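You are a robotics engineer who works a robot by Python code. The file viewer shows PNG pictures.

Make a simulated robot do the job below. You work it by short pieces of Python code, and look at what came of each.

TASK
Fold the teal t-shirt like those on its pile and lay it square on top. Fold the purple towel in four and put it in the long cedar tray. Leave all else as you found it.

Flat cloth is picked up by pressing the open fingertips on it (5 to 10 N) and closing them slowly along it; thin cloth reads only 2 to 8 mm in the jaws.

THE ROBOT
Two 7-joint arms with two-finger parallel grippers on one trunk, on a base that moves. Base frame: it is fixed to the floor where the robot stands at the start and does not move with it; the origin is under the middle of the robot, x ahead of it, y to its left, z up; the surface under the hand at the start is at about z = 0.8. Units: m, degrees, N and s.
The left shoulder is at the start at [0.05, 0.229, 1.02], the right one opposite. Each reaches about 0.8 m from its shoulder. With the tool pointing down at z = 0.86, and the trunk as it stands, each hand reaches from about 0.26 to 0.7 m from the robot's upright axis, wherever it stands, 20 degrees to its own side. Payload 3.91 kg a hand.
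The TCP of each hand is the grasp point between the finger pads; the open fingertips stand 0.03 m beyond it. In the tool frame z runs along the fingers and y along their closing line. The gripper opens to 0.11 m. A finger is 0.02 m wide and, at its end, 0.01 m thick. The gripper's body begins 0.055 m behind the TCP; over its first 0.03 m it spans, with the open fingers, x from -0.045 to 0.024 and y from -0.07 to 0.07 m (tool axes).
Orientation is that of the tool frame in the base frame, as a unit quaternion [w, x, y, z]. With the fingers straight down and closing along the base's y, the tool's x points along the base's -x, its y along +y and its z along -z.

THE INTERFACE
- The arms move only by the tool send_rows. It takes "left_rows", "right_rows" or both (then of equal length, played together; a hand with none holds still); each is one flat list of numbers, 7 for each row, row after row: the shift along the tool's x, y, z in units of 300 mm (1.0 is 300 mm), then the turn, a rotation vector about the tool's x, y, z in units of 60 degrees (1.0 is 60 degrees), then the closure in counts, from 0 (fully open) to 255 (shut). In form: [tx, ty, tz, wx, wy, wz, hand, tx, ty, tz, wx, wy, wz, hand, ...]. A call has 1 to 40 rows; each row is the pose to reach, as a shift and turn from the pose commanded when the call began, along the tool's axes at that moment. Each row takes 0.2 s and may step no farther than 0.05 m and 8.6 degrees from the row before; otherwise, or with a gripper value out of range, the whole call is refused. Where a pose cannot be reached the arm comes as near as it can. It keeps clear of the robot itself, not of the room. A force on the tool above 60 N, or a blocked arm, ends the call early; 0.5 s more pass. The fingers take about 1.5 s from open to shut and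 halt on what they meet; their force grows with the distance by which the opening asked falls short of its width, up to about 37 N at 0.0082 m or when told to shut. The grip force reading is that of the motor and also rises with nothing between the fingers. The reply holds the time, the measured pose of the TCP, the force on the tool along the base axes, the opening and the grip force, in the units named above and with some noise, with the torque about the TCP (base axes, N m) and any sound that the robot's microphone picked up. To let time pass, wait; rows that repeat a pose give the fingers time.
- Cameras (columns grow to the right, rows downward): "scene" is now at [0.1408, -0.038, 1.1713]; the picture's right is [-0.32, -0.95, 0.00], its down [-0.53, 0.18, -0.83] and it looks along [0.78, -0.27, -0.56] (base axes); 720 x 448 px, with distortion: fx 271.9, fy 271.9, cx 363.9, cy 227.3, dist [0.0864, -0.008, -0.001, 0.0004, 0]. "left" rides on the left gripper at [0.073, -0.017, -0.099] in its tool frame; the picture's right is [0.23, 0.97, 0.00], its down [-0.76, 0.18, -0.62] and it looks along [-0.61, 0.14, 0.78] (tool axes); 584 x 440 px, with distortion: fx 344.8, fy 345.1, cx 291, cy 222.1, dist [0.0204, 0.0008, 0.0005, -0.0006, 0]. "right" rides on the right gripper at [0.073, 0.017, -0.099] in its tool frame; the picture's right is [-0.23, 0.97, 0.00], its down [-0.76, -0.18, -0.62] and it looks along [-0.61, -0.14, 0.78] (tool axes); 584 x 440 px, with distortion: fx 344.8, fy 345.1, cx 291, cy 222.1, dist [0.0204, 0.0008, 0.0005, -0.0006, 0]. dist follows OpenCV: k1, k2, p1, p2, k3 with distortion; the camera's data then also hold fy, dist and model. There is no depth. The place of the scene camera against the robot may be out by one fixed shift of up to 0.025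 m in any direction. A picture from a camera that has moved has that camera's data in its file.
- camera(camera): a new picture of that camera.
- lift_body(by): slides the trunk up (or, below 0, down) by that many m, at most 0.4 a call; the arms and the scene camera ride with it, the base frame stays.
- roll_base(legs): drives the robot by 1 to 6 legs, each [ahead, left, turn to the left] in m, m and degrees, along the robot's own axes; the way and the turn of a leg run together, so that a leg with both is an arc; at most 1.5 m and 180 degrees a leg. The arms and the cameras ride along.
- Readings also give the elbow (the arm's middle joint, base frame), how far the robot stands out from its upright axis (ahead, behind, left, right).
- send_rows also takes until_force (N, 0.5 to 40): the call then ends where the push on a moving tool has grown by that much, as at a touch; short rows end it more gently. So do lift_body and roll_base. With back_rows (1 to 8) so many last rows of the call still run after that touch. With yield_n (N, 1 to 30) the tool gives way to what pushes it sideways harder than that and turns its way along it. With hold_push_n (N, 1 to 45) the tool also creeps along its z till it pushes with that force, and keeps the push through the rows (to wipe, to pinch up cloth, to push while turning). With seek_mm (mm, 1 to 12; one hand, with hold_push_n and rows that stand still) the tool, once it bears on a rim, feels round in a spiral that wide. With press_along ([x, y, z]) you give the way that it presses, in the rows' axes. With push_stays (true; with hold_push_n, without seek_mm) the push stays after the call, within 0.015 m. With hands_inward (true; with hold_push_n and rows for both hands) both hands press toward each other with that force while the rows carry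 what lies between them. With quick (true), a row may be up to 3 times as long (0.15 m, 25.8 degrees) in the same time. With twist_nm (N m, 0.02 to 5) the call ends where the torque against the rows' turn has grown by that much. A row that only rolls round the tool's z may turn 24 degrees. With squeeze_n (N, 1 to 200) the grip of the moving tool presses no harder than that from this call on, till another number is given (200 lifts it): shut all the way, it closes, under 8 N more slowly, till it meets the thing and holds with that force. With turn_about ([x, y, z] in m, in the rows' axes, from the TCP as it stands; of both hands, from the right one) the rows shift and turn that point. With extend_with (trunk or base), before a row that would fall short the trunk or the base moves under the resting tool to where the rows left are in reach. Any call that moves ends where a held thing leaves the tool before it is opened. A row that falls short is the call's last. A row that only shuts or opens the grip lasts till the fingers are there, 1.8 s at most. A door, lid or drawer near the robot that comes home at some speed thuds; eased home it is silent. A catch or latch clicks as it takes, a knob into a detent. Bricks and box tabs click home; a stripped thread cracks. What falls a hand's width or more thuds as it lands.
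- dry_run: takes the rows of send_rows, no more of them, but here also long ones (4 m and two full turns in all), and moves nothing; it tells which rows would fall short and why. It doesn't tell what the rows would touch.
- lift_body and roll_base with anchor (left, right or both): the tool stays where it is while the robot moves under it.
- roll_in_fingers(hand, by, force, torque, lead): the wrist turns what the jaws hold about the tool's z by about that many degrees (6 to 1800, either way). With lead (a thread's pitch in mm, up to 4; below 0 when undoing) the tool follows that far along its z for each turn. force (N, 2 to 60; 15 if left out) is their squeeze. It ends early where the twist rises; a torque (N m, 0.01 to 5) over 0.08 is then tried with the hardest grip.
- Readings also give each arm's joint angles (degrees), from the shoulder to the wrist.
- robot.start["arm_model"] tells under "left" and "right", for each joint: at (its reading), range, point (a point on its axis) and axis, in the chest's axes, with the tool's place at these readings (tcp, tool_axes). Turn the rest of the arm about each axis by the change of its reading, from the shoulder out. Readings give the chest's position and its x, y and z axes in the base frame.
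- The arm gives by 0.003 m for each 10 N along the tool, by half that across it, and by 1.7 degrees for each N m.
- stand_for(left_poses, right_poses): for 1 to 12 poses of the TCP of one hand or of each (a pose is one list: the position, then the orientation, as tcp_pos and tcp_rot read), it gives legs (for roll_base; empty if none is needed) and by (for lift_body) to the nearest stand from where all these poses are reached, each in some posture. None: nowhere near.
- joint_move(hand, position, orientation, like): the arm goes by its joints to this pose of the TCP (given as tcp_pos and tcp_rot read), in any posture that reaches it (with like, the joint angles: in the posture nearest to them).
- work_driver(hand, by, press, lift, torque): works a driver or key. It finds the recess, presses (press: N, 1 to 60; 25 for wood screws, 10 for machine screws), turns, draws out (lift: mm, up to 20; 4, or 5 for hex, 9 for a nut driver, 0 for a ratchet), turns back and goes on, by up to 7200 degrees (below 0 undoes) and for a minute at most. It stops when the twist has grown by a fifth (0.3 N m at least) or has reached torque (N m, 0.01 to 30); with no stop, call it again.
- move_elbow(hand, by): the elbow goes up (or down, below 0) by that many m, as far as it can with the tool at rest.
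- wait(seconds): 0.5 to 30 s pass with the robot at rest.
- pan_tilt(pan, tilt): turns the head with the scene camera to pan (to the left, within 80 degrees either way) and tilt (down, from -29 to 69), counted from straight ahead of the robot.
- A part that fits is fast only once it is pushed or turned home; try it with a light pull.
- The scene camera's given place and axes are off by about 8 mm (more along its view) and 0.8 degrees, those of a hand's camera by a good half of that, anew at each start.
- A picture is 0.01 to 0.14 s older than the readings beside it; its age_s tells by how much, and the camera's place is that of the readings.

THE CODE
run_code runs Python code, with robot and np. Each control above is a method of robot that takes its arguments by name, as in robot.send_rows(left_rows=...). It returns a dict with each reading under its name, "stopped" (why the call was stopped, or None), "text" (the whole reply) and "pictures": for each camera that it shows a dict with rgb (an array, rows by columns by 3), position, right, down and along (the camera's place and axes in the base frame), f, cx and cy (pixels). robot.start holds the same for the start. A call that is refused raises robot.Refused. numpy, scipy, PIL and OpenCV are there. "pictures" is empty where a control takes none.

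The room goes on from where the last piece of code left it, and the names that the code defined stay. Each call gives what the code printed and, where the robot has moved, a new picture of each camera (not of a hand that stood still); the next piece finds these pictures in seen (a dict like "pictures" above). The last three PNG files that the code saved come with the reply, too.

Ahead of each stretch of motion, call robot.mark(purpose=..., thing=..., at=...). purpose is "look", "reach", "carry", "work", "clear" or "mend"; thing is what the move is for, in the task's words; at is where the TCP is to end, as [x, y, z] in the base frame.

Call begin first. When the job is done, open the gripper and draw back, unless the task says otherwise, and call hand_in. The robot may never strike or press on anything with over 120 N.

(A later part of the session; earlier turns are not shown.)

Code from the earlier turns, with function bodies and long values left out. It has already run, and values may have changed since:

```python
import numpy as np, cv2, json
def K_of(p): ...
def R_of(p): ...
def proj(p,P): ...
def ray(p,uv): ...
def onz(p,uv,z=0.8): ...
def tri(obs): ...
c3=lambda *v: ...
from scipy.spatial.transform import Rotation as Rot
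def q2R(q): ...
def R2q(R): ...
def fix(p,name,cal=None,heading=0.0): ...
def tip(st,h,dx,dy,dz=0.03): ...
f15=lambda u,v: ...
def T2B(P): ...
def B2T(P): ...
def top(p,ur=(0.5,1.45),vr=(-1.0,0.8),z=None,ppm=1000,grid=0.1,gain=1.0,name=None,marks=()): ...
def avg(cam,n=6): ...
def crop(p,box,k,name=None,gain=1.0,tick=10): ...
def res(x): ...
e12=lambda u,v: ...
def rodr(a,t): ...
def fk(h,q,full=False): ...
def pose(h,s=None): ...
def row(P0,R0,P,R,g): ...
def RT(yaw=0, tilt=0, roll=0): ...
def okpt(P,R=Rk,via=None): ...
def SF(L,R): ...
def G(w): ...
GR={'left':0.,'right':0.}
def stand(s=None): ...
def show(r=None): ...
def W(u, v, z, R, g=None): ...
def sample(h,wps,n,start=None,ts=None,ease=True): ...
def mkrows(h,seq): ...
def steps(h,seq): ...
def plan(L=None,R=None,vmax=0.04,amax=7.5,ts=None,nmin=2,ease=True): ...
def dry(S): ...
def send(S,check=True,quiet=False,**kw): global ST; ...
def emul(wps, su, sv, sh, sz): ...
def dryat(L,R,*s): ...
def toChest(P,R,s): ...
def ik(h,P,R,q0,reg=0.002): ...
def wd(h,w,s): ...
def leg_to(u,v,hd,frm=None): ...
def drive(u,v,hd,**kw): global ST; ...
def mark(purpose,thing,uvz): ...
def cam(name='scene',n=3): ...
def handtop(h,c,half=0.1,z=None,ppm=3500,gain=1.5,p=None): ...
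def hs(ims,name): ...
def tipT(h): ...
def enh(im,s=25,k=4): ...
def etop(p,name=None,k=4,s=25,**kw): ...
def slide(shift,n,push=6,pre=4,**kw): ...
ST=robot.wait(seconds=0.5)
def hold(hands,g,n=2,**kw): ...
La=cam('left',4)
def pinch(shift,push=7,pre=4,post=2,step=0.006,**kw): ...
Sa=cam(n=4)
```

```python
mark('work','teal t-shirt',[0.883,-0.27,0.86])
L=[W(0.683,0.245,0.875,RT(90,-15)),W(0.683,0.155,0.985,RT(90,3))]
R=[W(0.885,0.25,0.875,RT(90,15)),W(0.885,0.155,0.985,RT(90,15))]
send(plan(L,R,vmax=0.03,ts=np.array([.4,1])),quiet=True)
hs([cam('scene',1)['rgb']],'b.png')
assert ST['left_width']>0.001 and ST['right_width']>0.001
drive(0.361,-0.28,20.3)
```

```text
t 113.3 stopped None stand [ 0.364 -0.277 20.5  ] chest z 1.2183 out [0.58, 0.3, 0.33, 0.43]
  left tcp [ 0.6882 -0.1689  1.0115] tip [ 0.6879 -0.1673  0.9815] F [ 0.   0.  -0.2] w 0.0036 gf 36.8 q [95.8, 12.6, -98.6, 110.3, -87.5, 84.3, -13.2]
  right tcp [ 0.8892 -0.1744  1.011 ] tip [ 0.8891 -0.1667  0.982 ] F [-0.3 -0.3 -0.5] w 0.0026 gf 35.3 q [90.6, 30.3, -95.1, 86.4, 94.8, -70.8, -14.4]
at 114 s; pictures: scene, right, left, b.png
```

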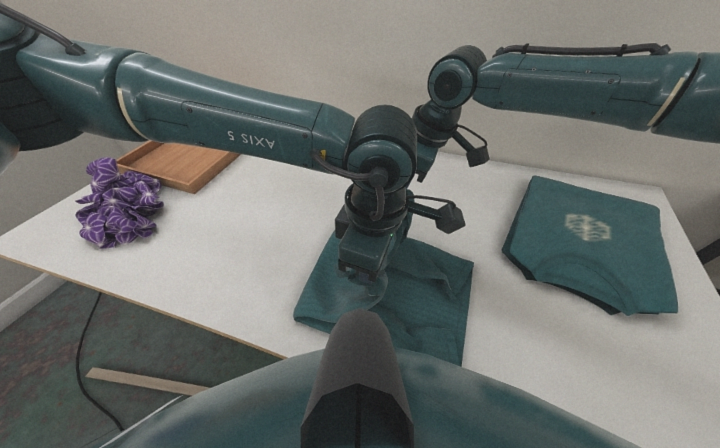

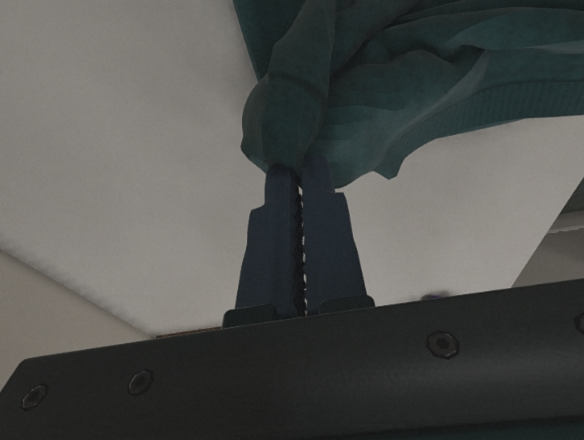

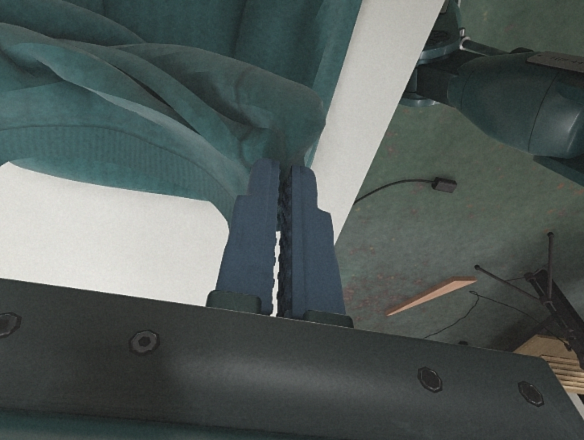

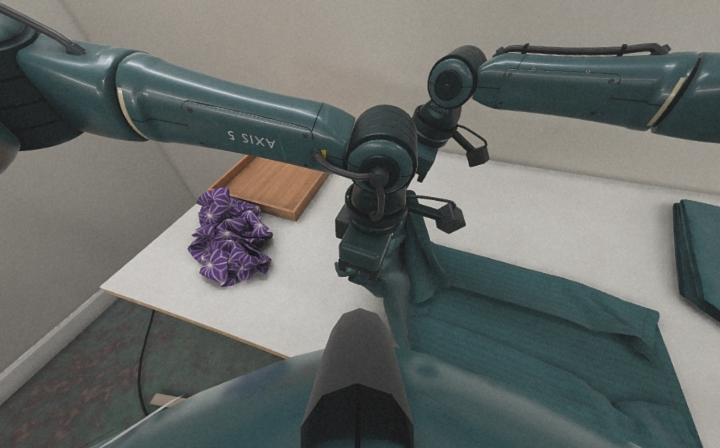

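```python
Sa=cam(n=3); crop(Sa,(270,200,520,380),5,'b.png',gain=1.7)
L=[W(0.684,-0.22,0.925,RT(90,15)),W(0.682,-0.258,0.848,RT(90,25))]
R=[W(0.887,-0.22,0.925,RT(90,28)),W(0.888,-0.258,0.848,RT(90,40))]
send(plan(L,R,vmax=0.025,ts=np.array([.5,1])))
Sa=cam(n=4)
top(Sa,name='a.png',vr=(-0.6,0.2),ur=(0.55,1.1),gain=1.4,ppm=1800,grid=0.05);
```

```text
t 116.2 stopped None stand [ 0.364 -0.277 20.5  ] chest z 1.2188 out [0.54, 0.3, 0.3, 0.53]
  left tcp [ 0.6814 -0.2707  0.8757] tip [ 0.6814 -0.2583  0.8484] F [-0.1  0.4  0.5] w 0.0036 gf 36.8 q [80.2, -22.0, -114.7, 80.2, -98.1, 92.5, -4.6]
  right tcp [ 0.8885 -0.2781  0.8707] tip [ 0.8885 -0.2589  0.8477] F [-0.6 -1.  -0.3] w 0.0026 gf 35.6 q [63.7, 53.8, -90.9, 92.5, 102.6, -36.1, -46.5]
  > left joints allow a turn about the tool's z of: [160.0, -180.0]
  > right joints allow a turn about the tool's z of: [260.0, -120.0]
at 117 s; pictures: scene, right, left, b.png, a.png
```

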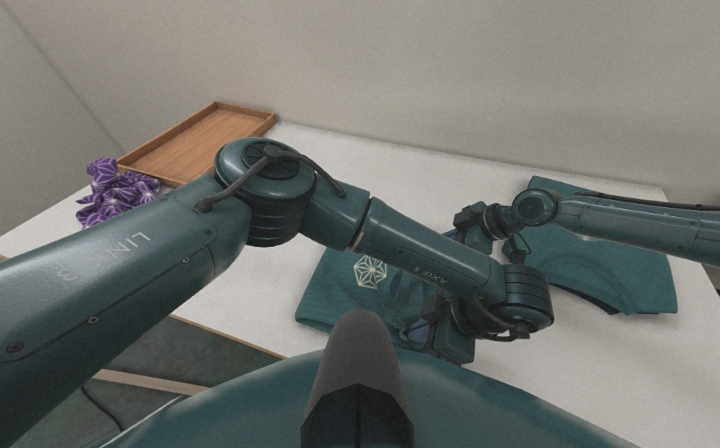

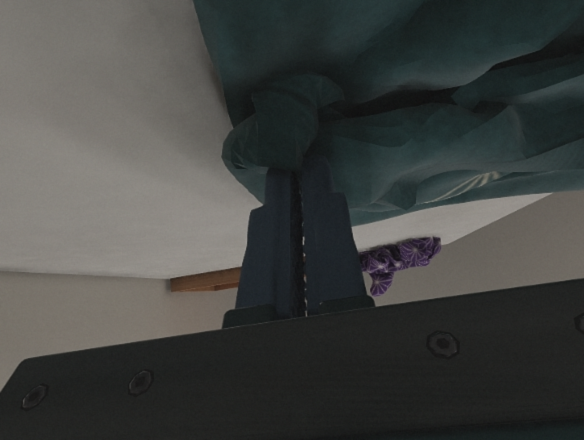

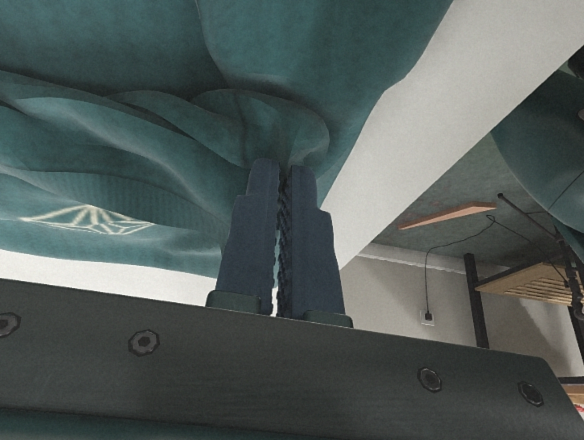

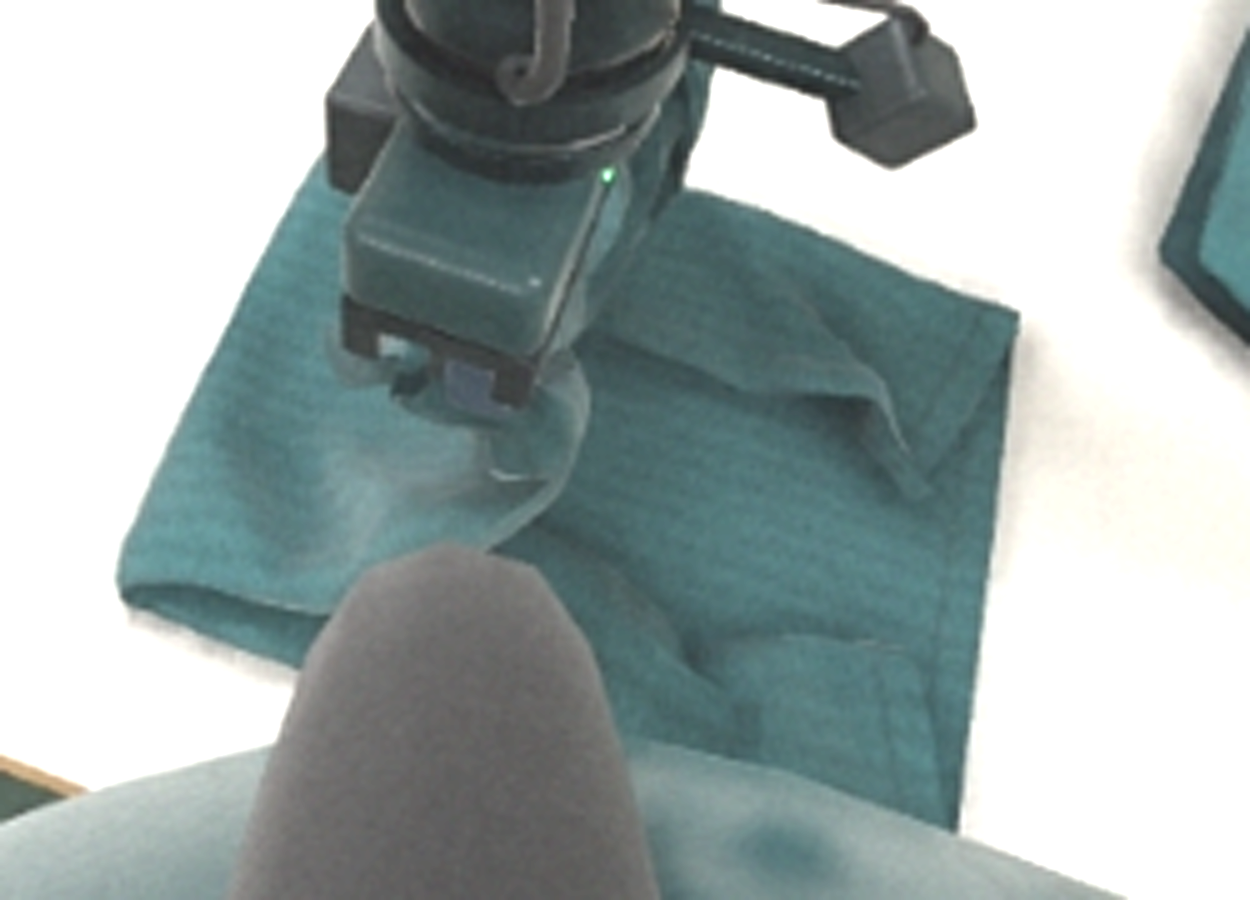

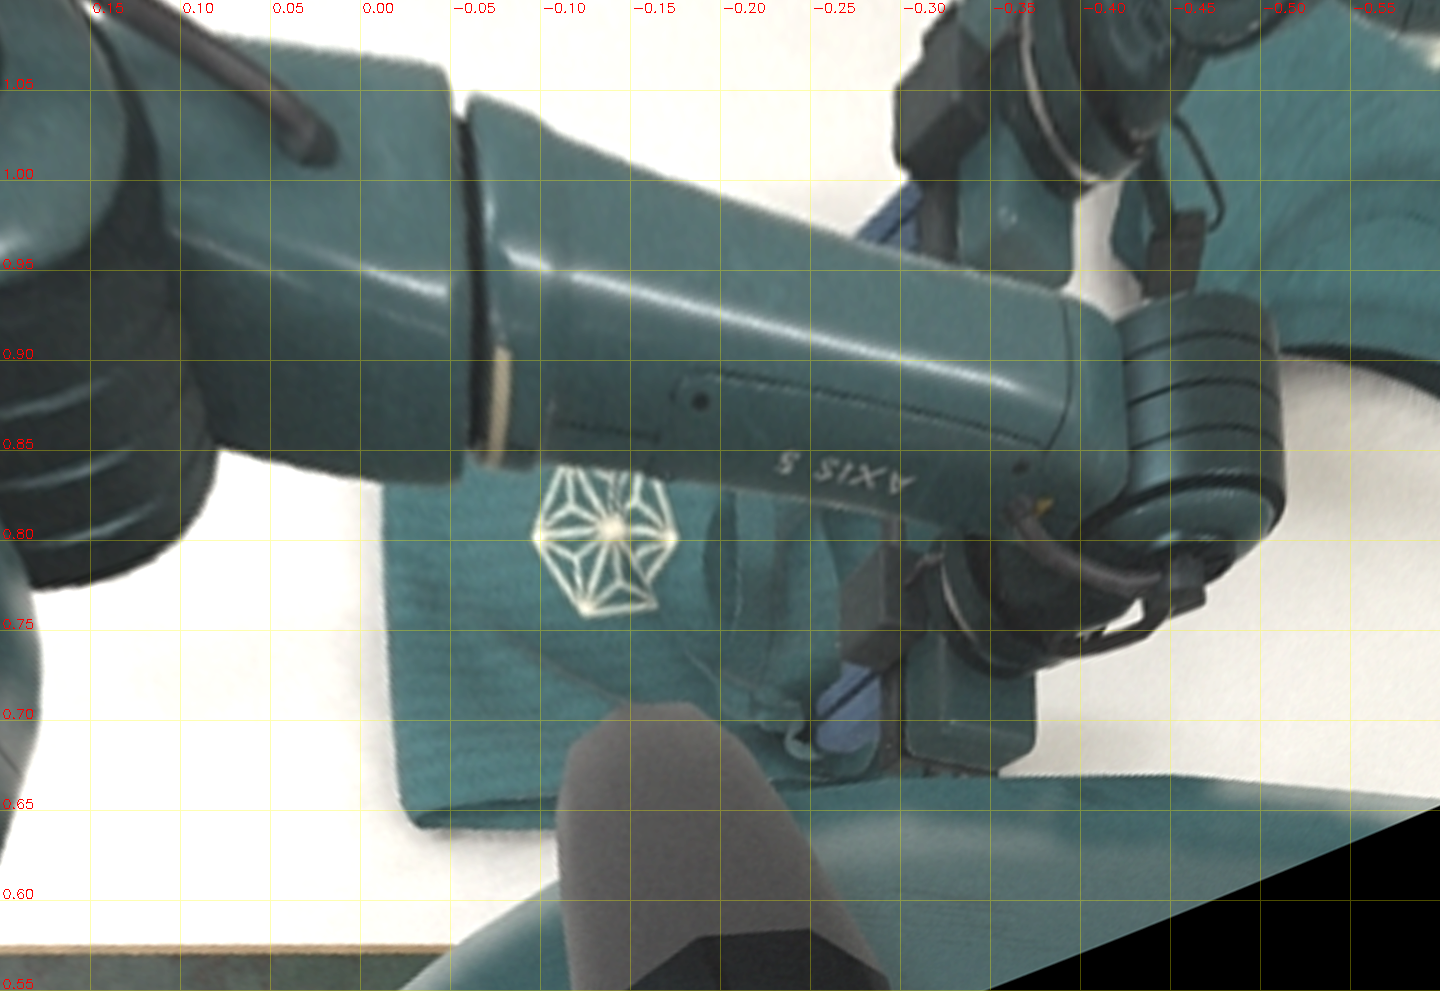

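```python
mark('clear','teal t-shirt',[0.89,-0.24,0.92])
L=[W(0.682,-0.277,0.835,RT(90,18),255),W(0.668,-0.279,0.833,RT(90,18),G(.04)),W(0.672,-0.27,0.87,RT(90,10),G(.055)),W(0.70,-0.235,0.895,RT(90,0),G(.07))]
R=[W(0.888,-0.28,0.835,RT(90,40),255),W(0.902,-0.282,0.833,RT(90,40),G(.04)),W(0.90,-0.27,0.87,RT(90,25),G(.055)),W(0.885,-0.235,0.895,RT(90,5),G(.07))]
send(plan(L,R,vmax=0.03,ts=np.array([.8,1.9,2.9,3.9]),ease=False,nmin=14))
Sa=cam(n=4)
top(Sa,name='a.png',vr=(-0.6,0.2),ur=(0.55,1.1),gain=1.4,ppm=1800,grid=0.05);
```

```text
t 120.3 stopped None stand [ 0.364 -0.277 20.5  ] chest z 1.2173 out [0.56, 0.3, 0.3, 0.45]
  left tcp [ 0.7011 -0.2351  0.9248] tip [ 0.7011 -0.2349  0.8948] F [ 0.4 -0.2  0.4] w 0.0695 gf 0.1 q [81.1, 1.6, -100.5, 98.9, -100.7, 81.3, -11.7]
  right tcp [ 0.8839 -0.2373  0.9255] tip [ 0.8839 -0.2346  0.8956] F [-0.2  0.  -0.2] w 0.0704 gf 0.1 q [84.6, 34.3, -100.8, 89.3, 86.9, -71.2, -13.9]
  > left joints allow a turn about the tool's z of: [160.0, -200.0]
  > right joints allow a turn about the tool's z of: [180.0, -150.0]
at 120 s; pictures: scene, right, left, a.png
```

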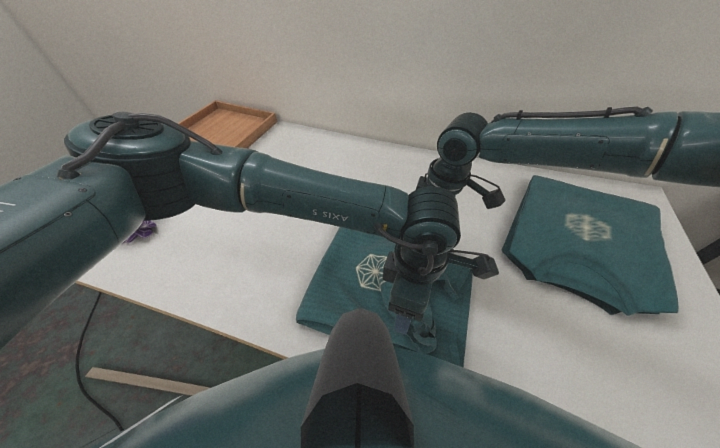

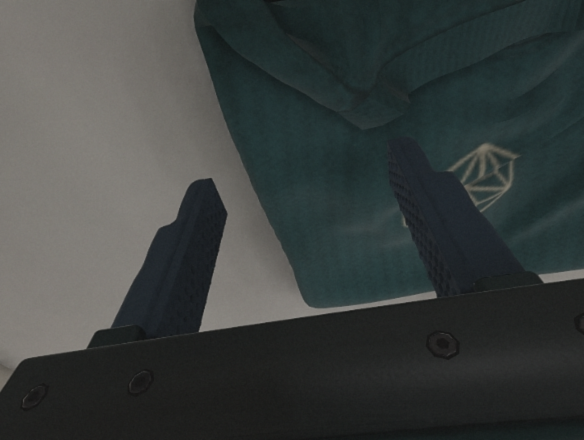

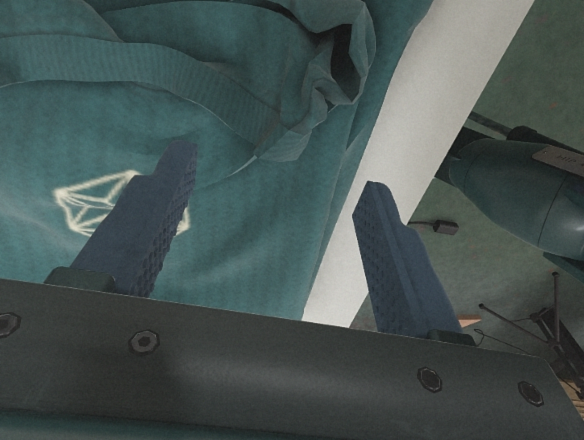

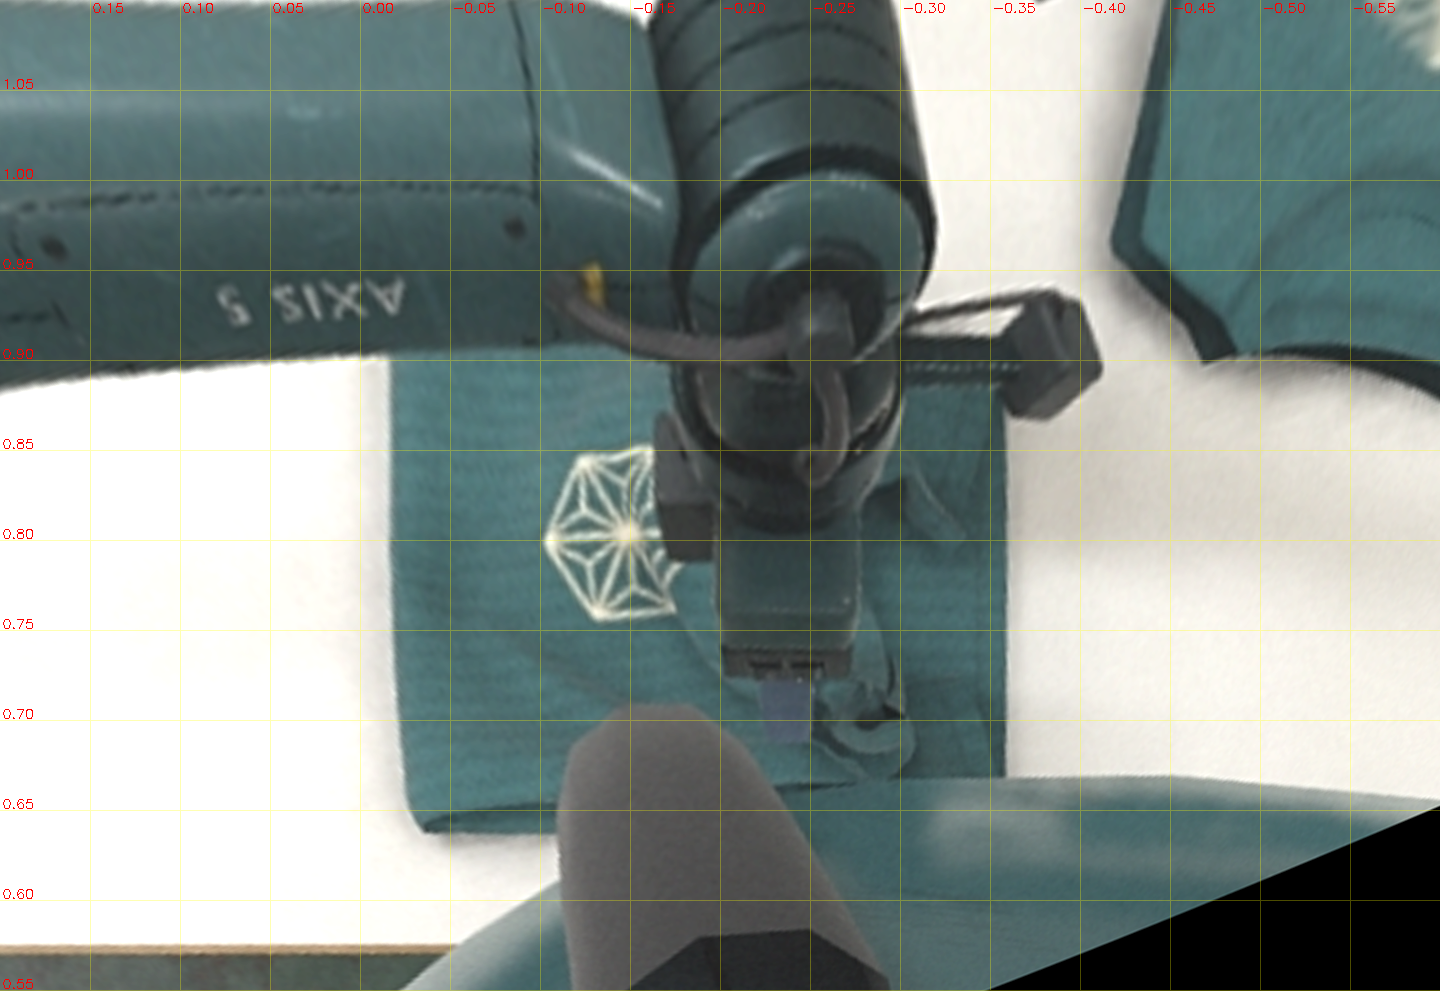

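```python
La=cam('left',4); Ra=cam('right',4)
a=top(La,ur=(0.6,0.95),vr=(-0.36,0.02),z=0.825,ppm=2200,grid=0.05,gain=1.4)
b=top(Ra,ur=(0.6,0.95),vr=(-0.36,0.02),z=0.825,ppm=2200,grid=0.05,gain=2.2)
hs([a,b],'a.png')
crop(Sa,(290,210,490,370),7,'b.png',gain=1.6)
hs([crop(La,(0,0,400,300),2.2,gain=1.4),crop(Ra,(184,0,584,300),2.2,gain=2.2)],'c.png')
```

```text
at 120 s; pictures: a.png, b.png, c.png
```

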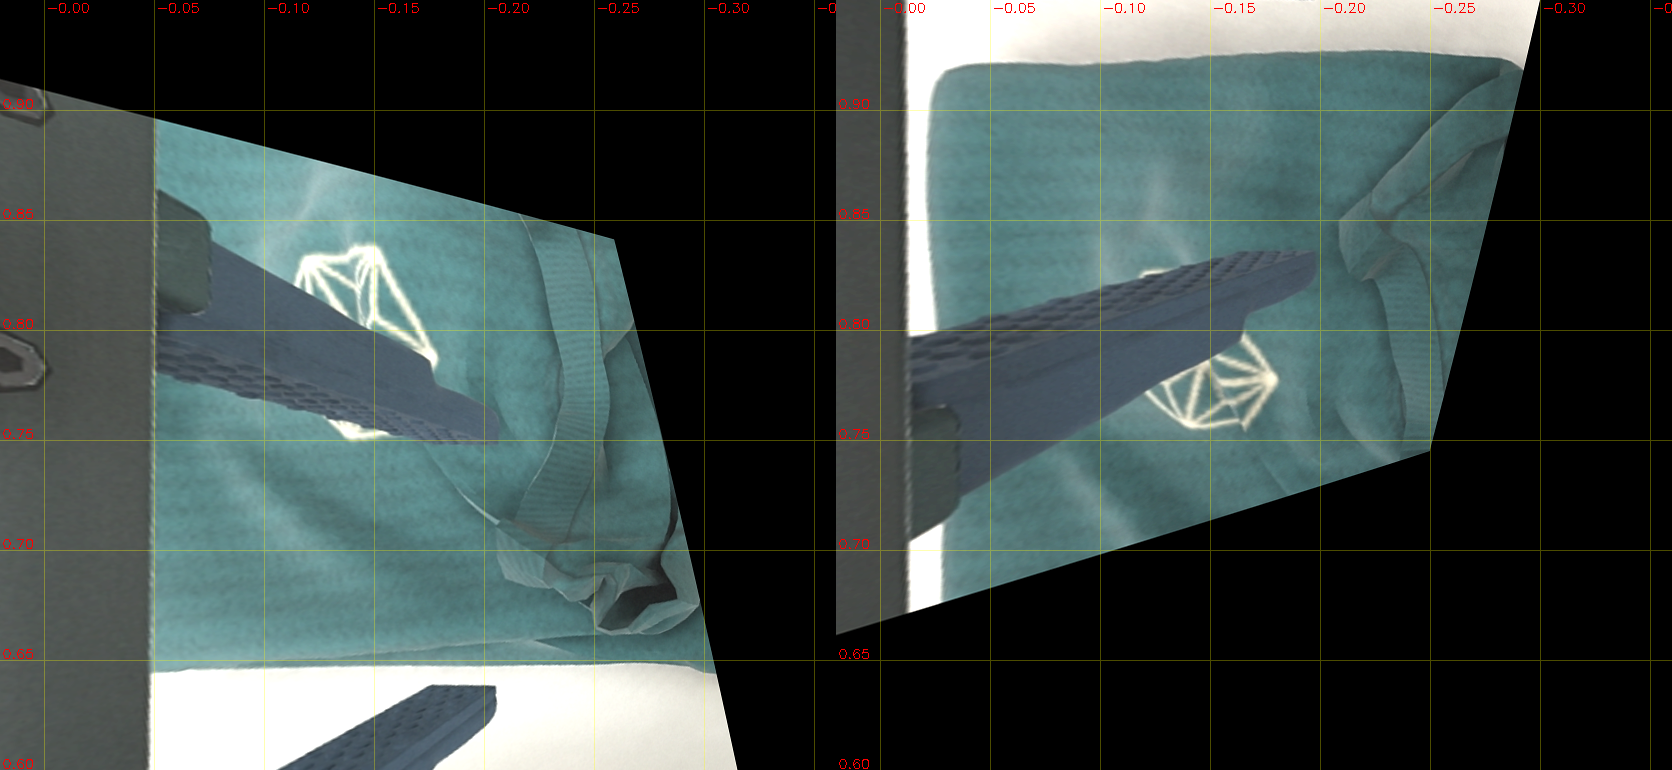

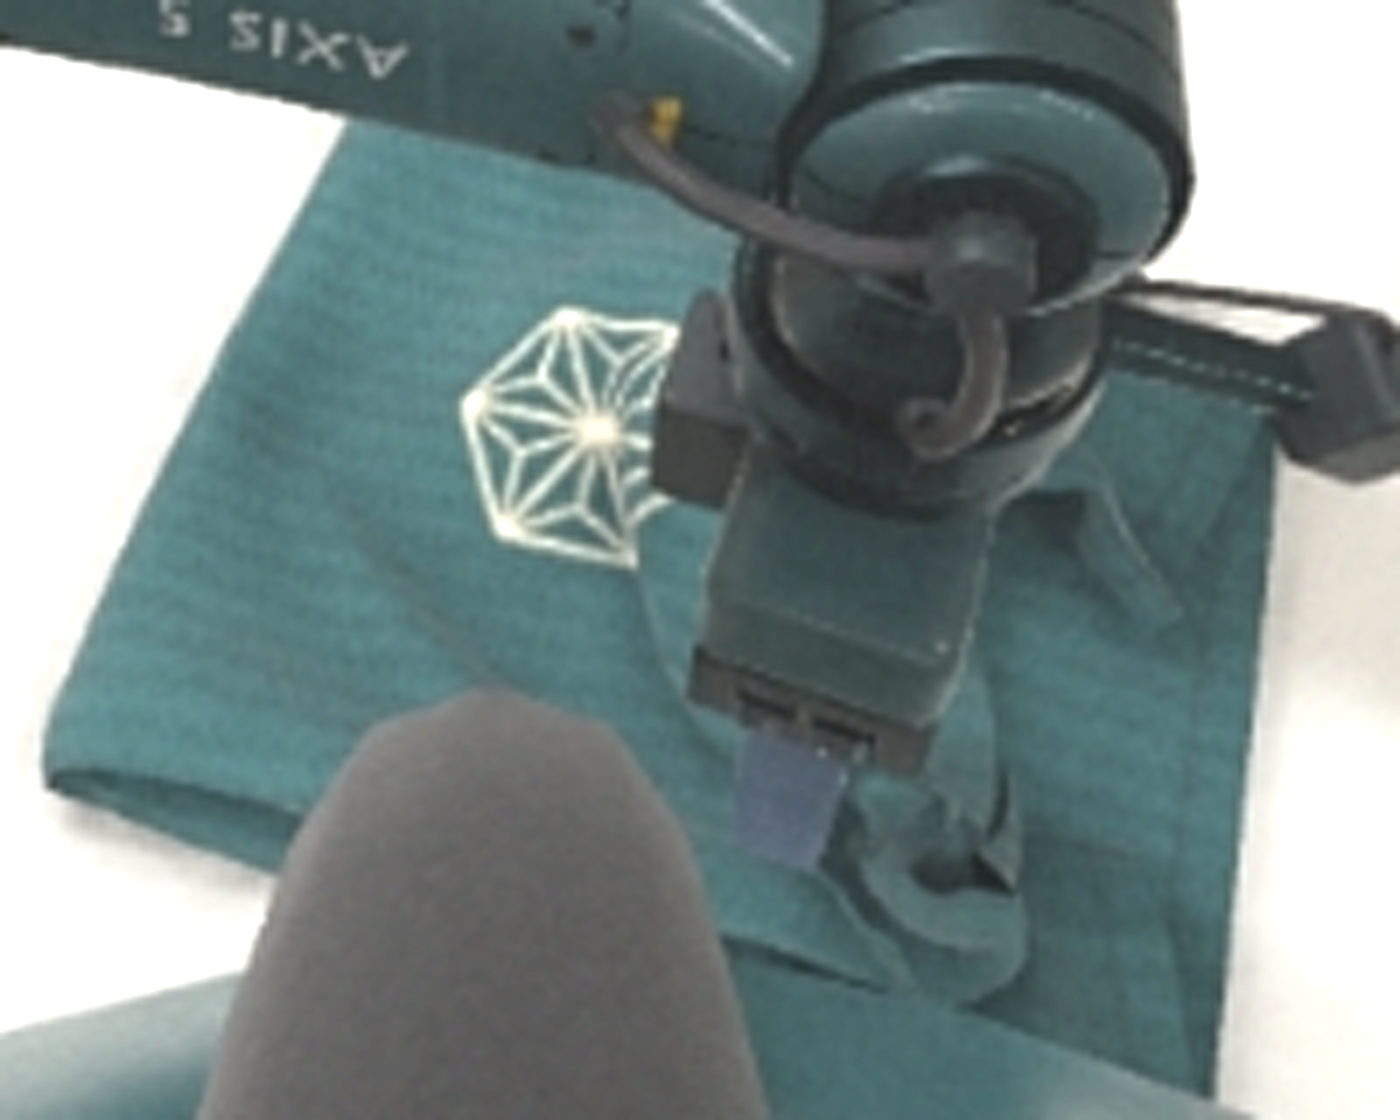

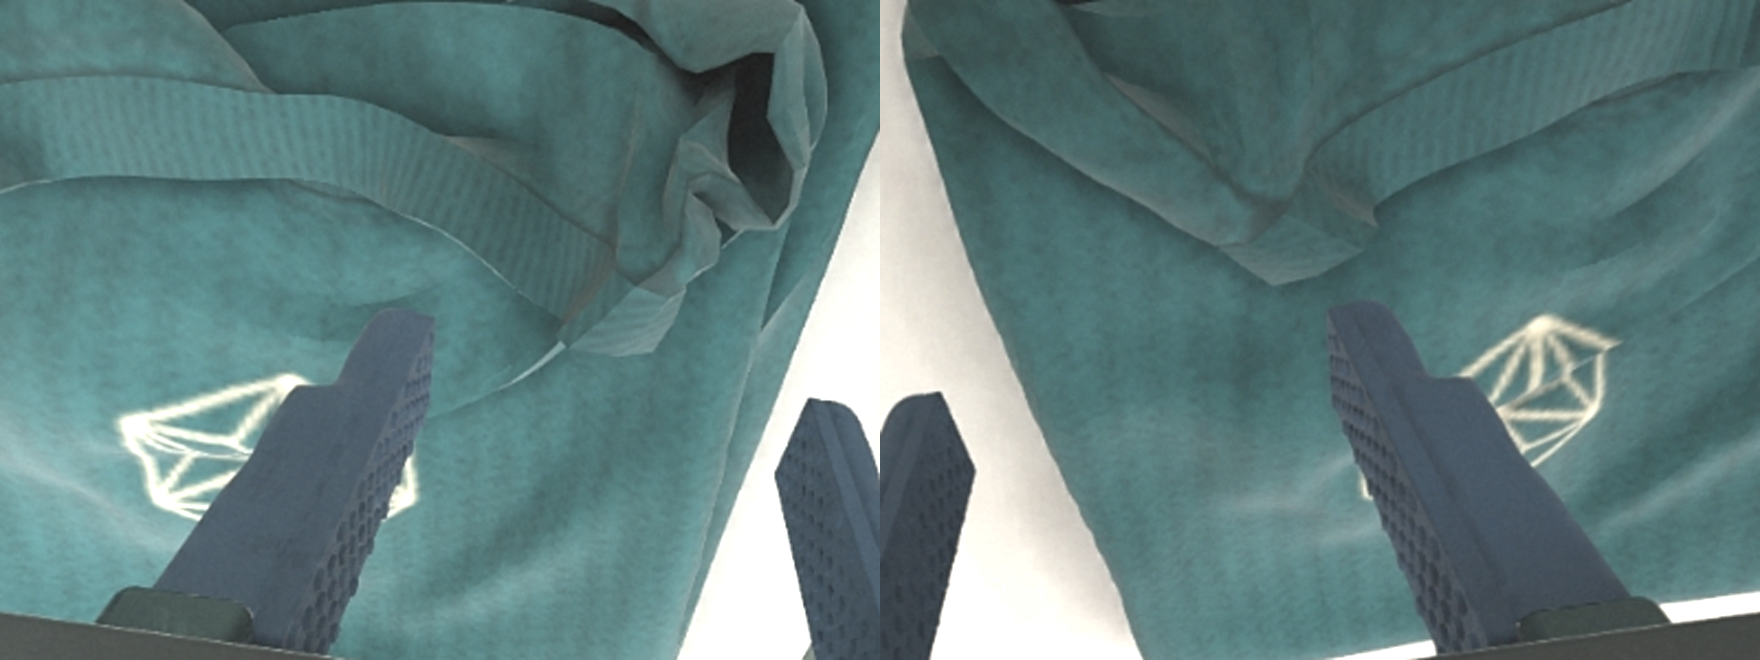

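```python
mark('work','teal t-shirt',[0.88,-0.37,0.89])
L=[W(0.695,-0.185,0.86,RT(90,0),G(.055)),W(0.695,-0.185,0.826,RT(90,0)),W(0.69,-0.28,0.822,RT(90,-3)),W(0.68,-0.365,0.817,RT(90,-8)),W(0.68,-0.37,0.87,RT(90,-8))]
R=[W(0.87,-0.185,0.86,RT(90,0),G(.065)),W(0.87,-0.185,0.827,RT(90,0)),W(0.875,-0.28,0.823,RT(90,0)),W(0.88,-0.365,0.818,RT(90,0)),W(0.88,-0.37,0.87,RT(90,0))]
send(plan(L,R,vmax=0.022,ts=np.array([1.1,1.8,3.5,5,6]),ease=False))
Sa=cam(n=4); La=cam('left',3); Ra=cam('right',3)
top(Sa,name='a.png',vr=(-0.6,0.2),ur=(0.55,1.1),gain=1.4,ppm=1800,grid=0.05,z=0.815);
hs([top(La,ur=(0.6,0.95),vr=(-0.44,-0.02),z=0.815,ppm=2000,grid=0.05,gain=1.4),top(Ra,ur=(0.6,0.95),vr=(-0.44,-0.02),z=0.815,ppm=2000,grid=0.05,gain=2.2)],'b.png')
```

```text
t 125.2 stopped None stand [ 0.364 -0.277 20.5  ] chest z 1.2171 out [0.51, 0.3, 0.3, 0.53]
  left tcp [ 0.6796 -0.366   0.9003] tip [ 0.6797 -0.3701  0.8706] F [0.1 0.2 0.4] w 0.0556 gf 0.1 q [72.0, -15.5, -99.7, 86.5, -106.3, 76.6, -6.2]
  right tcp [ 0.8807 -0.3705  0.9005] tip [ 0.8808 -0.3705  0.8705] F [-0.2  0.1 -0.4] w 0.0643 gf 0.1 q [84.9, 53.1, -106.6, 100.3, 82.8, -70.1, -20.5]
  > left joints allow a turn about the tool's z of: [160.0, -200.0]
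  > right joints allow a turn about the tool's z of: [190.0, -150.0]
at 126 s; pictures: scene, right, left, a.png, b.png
```

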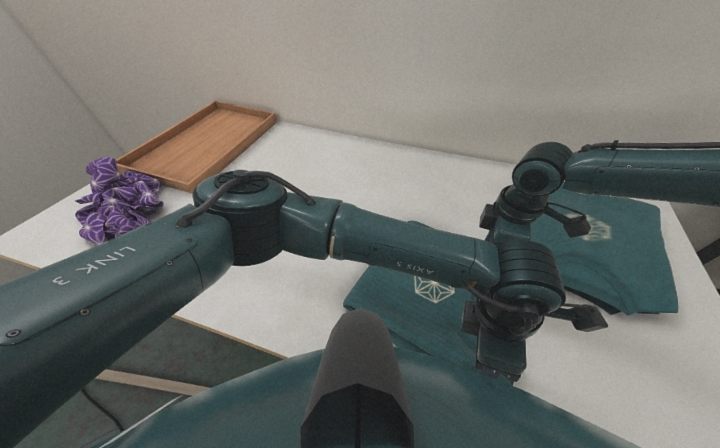

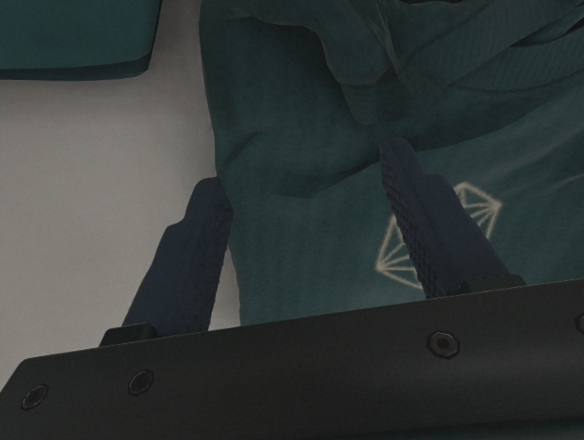

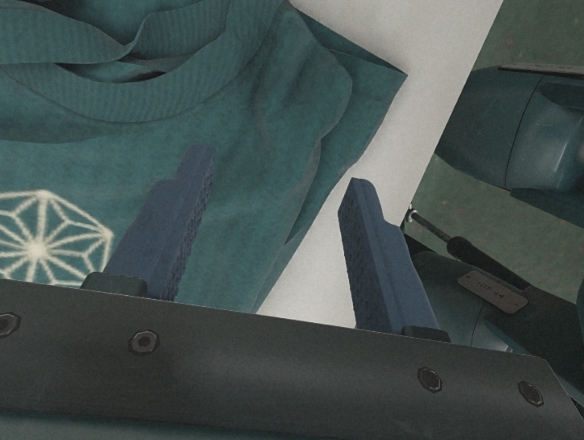

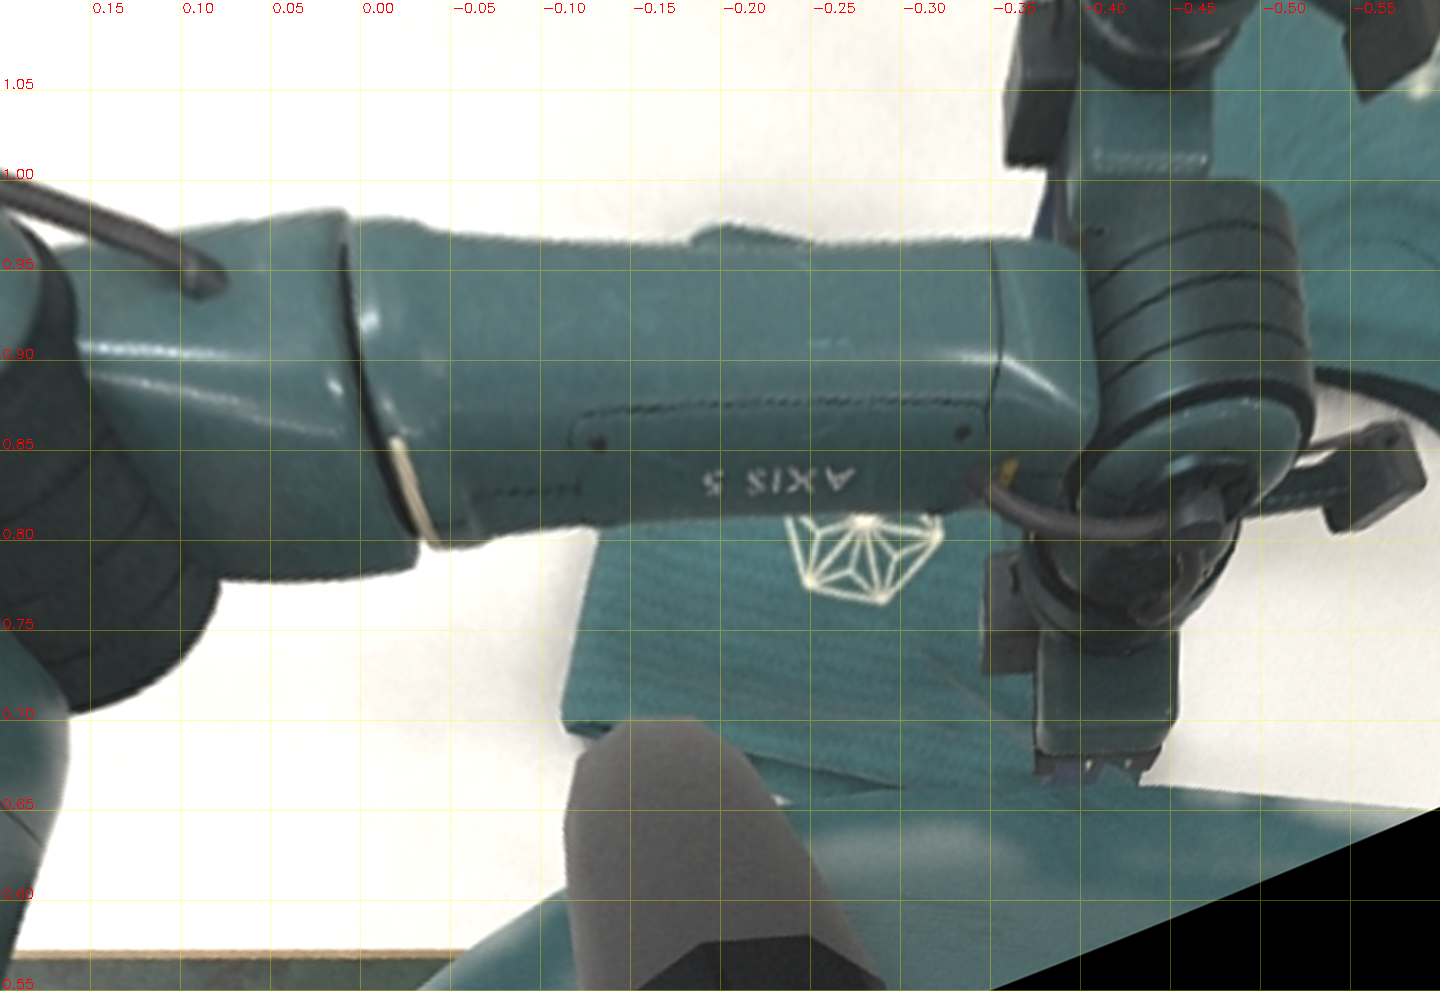

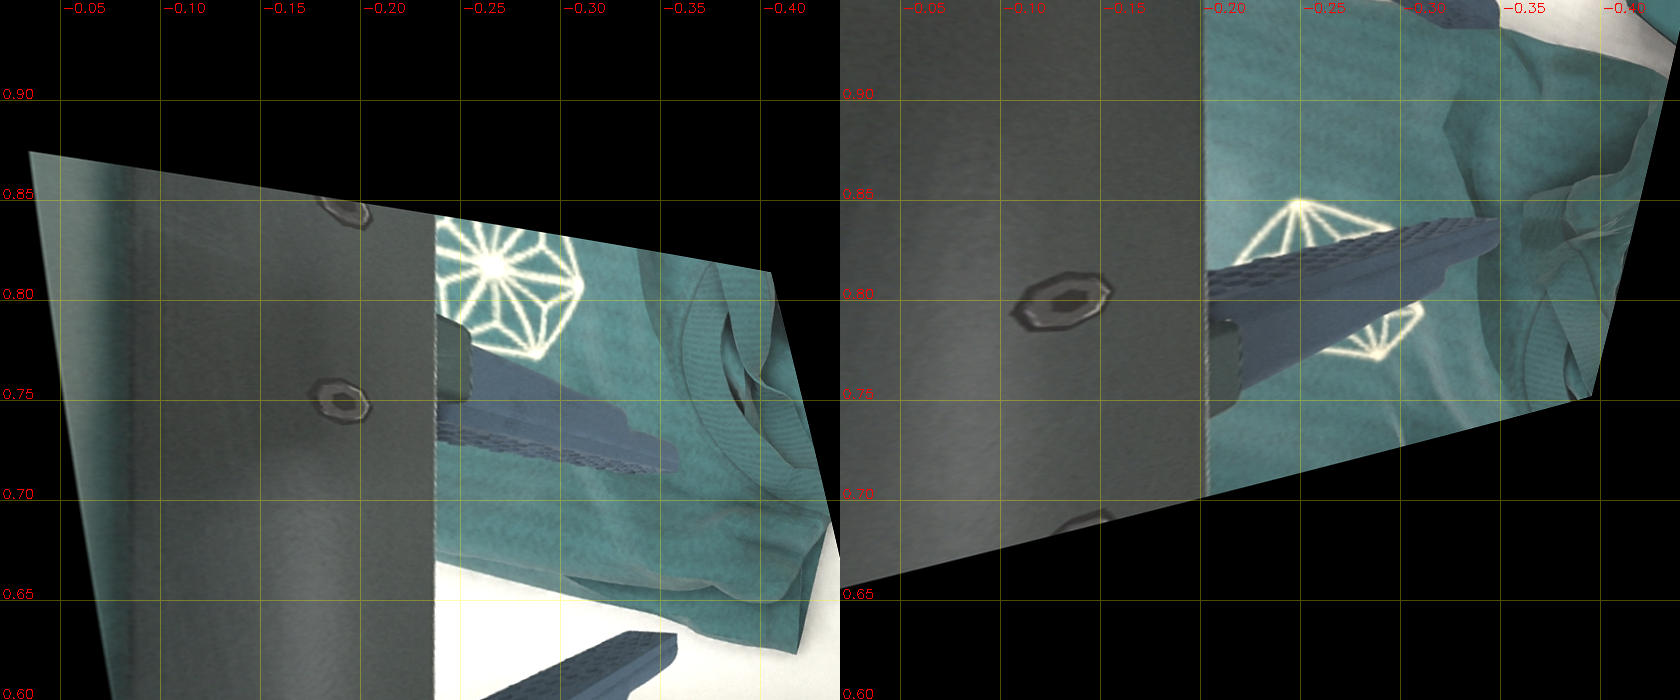

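```python
mark('reach','teal t-shirt',[0.907,-0.296,0.85])
L=[W(0.70,-0.28,0.865,RT(80,0),G(.03)),W(0.703,-0.25,0.828,RT(77,0),G(.03))]
R=[W(0.90,-0.32,0.865,RT(80,0),G(.03)),W(0.907,-0.296,0.828,RT(77,0),G(.03))]
send(plan(L,R,vmax=0.025),quiet=True)
def rigid(M0,M1,ang,n,pre=5,hands=('left','right')):
    S={}; s=np.arange(1,n+1)/n; s=s-0.6*np.sin(2*np.pi*s)/(2*np.pi)
    A=T2B([*M0,0]); B=T2B([*M1,0])
    for h in hands:
        P,R=pose(h); q=[(P,R,GR[h])]*pre
        for x in s:
            Z=Rot.from_euler('z',ang*x,degrees=True).as_matrix(); q.append((A+(B-A)*x+Z@(P-A),Z@R,GR[h]))
        S[h]=q
    return S
mark('work','teal t-shirt',[0.86,-0.275,0.845])
send(rigid((0.805,-0.273),(0.86,-0.17),-77,20,pre=6),hold_push_n=5)
Sa=cam(n=4)
top(Sa,name='a.png',vr=(-0.6,0.2),ur=(0.55,1.1),gain=1.4,ppm=1800,grid=0.05,z=0.815);
```

```text
t 133.6 stopped None stand [ 0.364 -0.277 20.5  ] chest z 1.2191 out [0.58, 0.3, 0.3, 0.46]
  left tcp [ 0.8597 -0.0646  0.8426] tip [ 0.8595 -0.0644  0.8126] F [-1.1 -1.1  4.5] w 0.0304 gf 0.1 q [76.5, 4.5, -105.6, 54.1, -91.7, 69.2, -148.7]
  right tcp [ 0.862  -0.2744  0.843 ] tip [ 0.862  -0.2742  0.813 ] F [ 1.1 -1.3  4.5] w 0.0291 gf 0.0 q [72.1, 36.4, -98.8, 89.9, 75.0, -70.5, 77.8]
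  > left joints allow a turn about the tool's z of: [20.0, -320.0]
  > right joints allow a turn about the tool's z of: [100.0, -250.0]
at 134 s; pictures: scene, right, left, a.png
```

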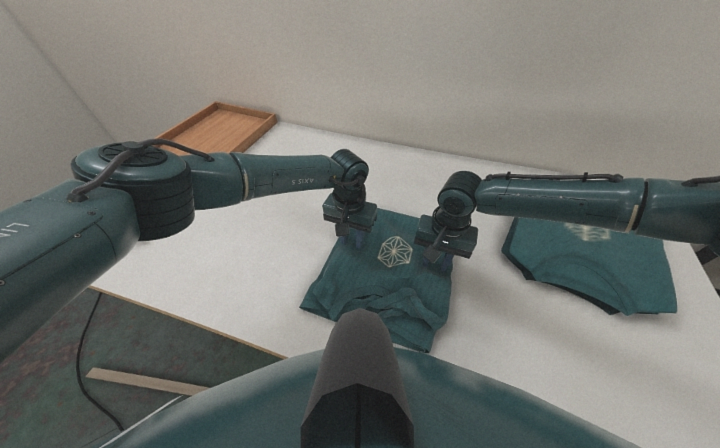

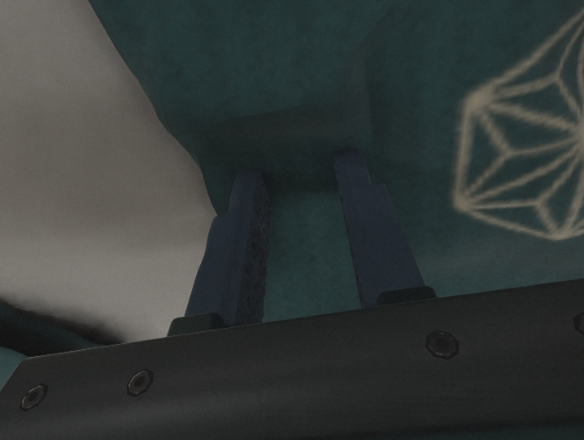

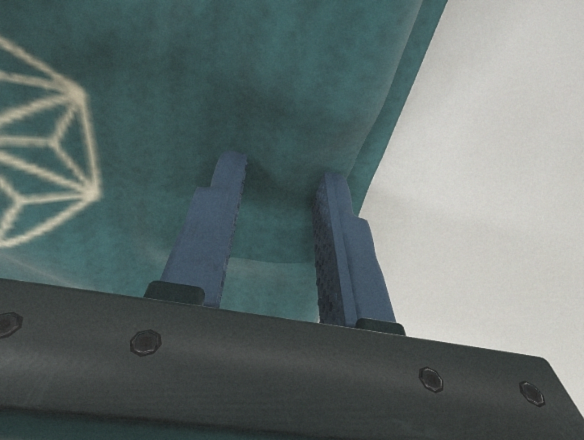

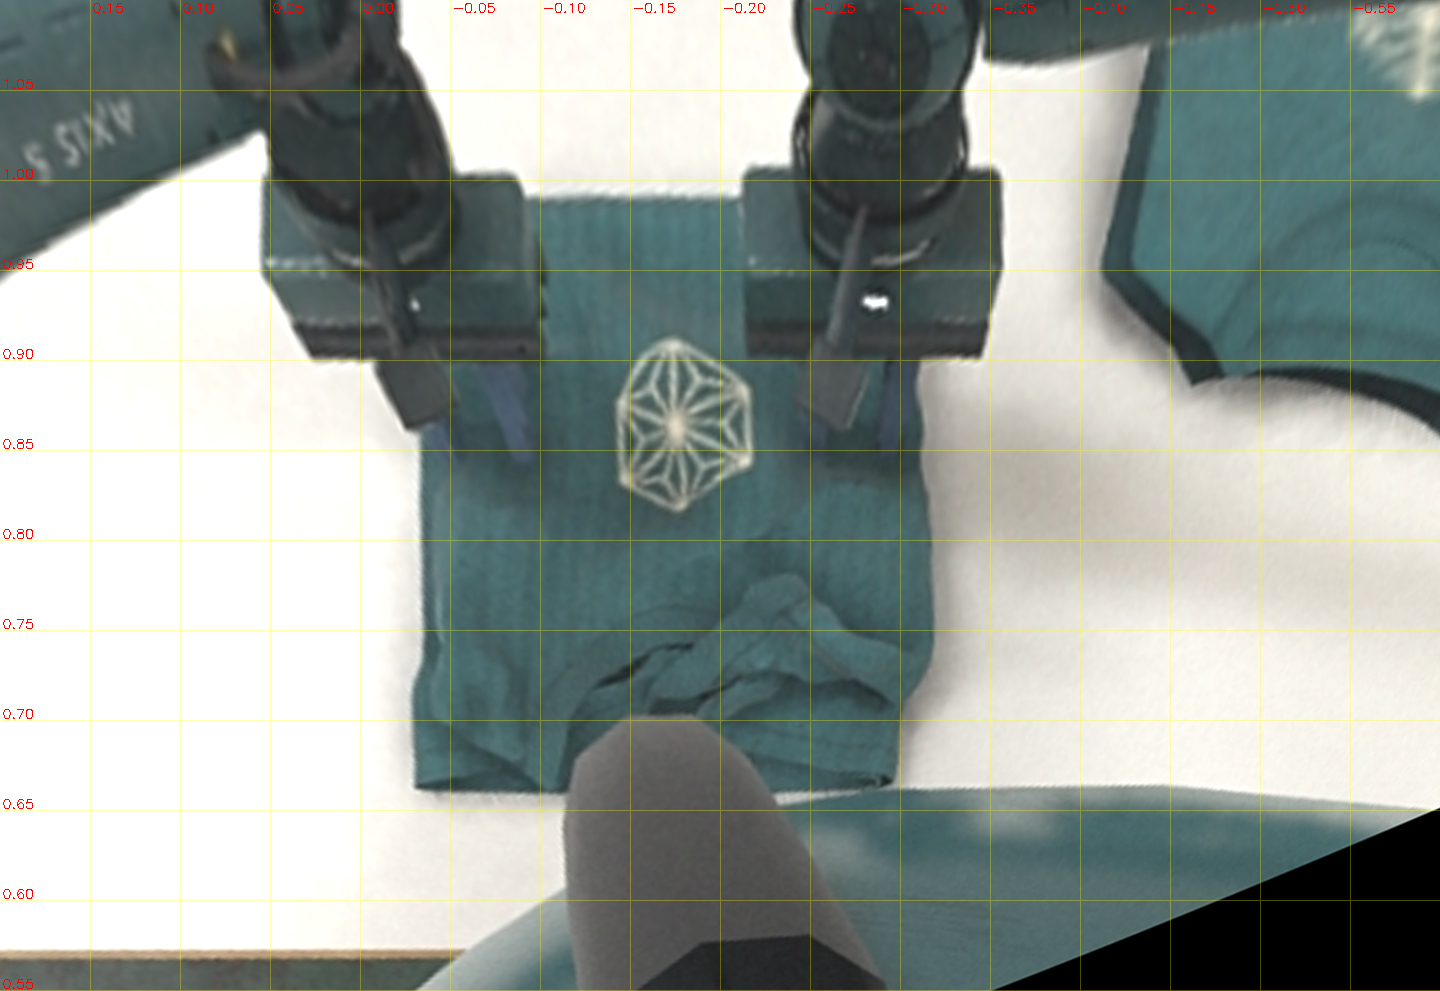

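```python
Sb=cam(n=6)
mark('mend','teal t-shirt',[0.75,-0.245,0.92])
send(plan(None,[W(0.85,-0.272,0.86,RT(0,0)),W(0.75,-0.245,0.89,RT(0,0),G(.04))],vmax=0.035))
Ra=cam('right',5)
crop(Sb,(290,220,470,360),8,'a.png',gain=1.7); crop(Ra,(0,0,584,330),2.8,'b.png',gain=2.3);
```

```text
t 136.5 stopped None stand [ 0.364 -0.277 20.5  ] chest z 1.2188 out [0.58, 0.3, 0.3, 0.45]
  left tcp [ 0.8598 -0.0647  0.8425] tip [ 0.8597 -0.0644  0.8125] F [-1.2 -0.6  4.7] w 0.0304 gf 0.1 q [76.6, 4.5, -105.6, 54.2, -91.7, 69.2, -148.8]
  right tcp [ 0.7489 -0.2447  0.918 ] tip [ 0.749  -0.2447  0.888 ] F [-0.3 -0.2 -0.1] w 0.0401 gf 0.1 q [77.2, 35.0, -97.0, 114.6, 74.2, -81.7, 101.8]
  > right joints allow a turn about the tool's z of: [70.0, -270.0]
at 137 s; pictures: scene, right, a.png, b.png
```

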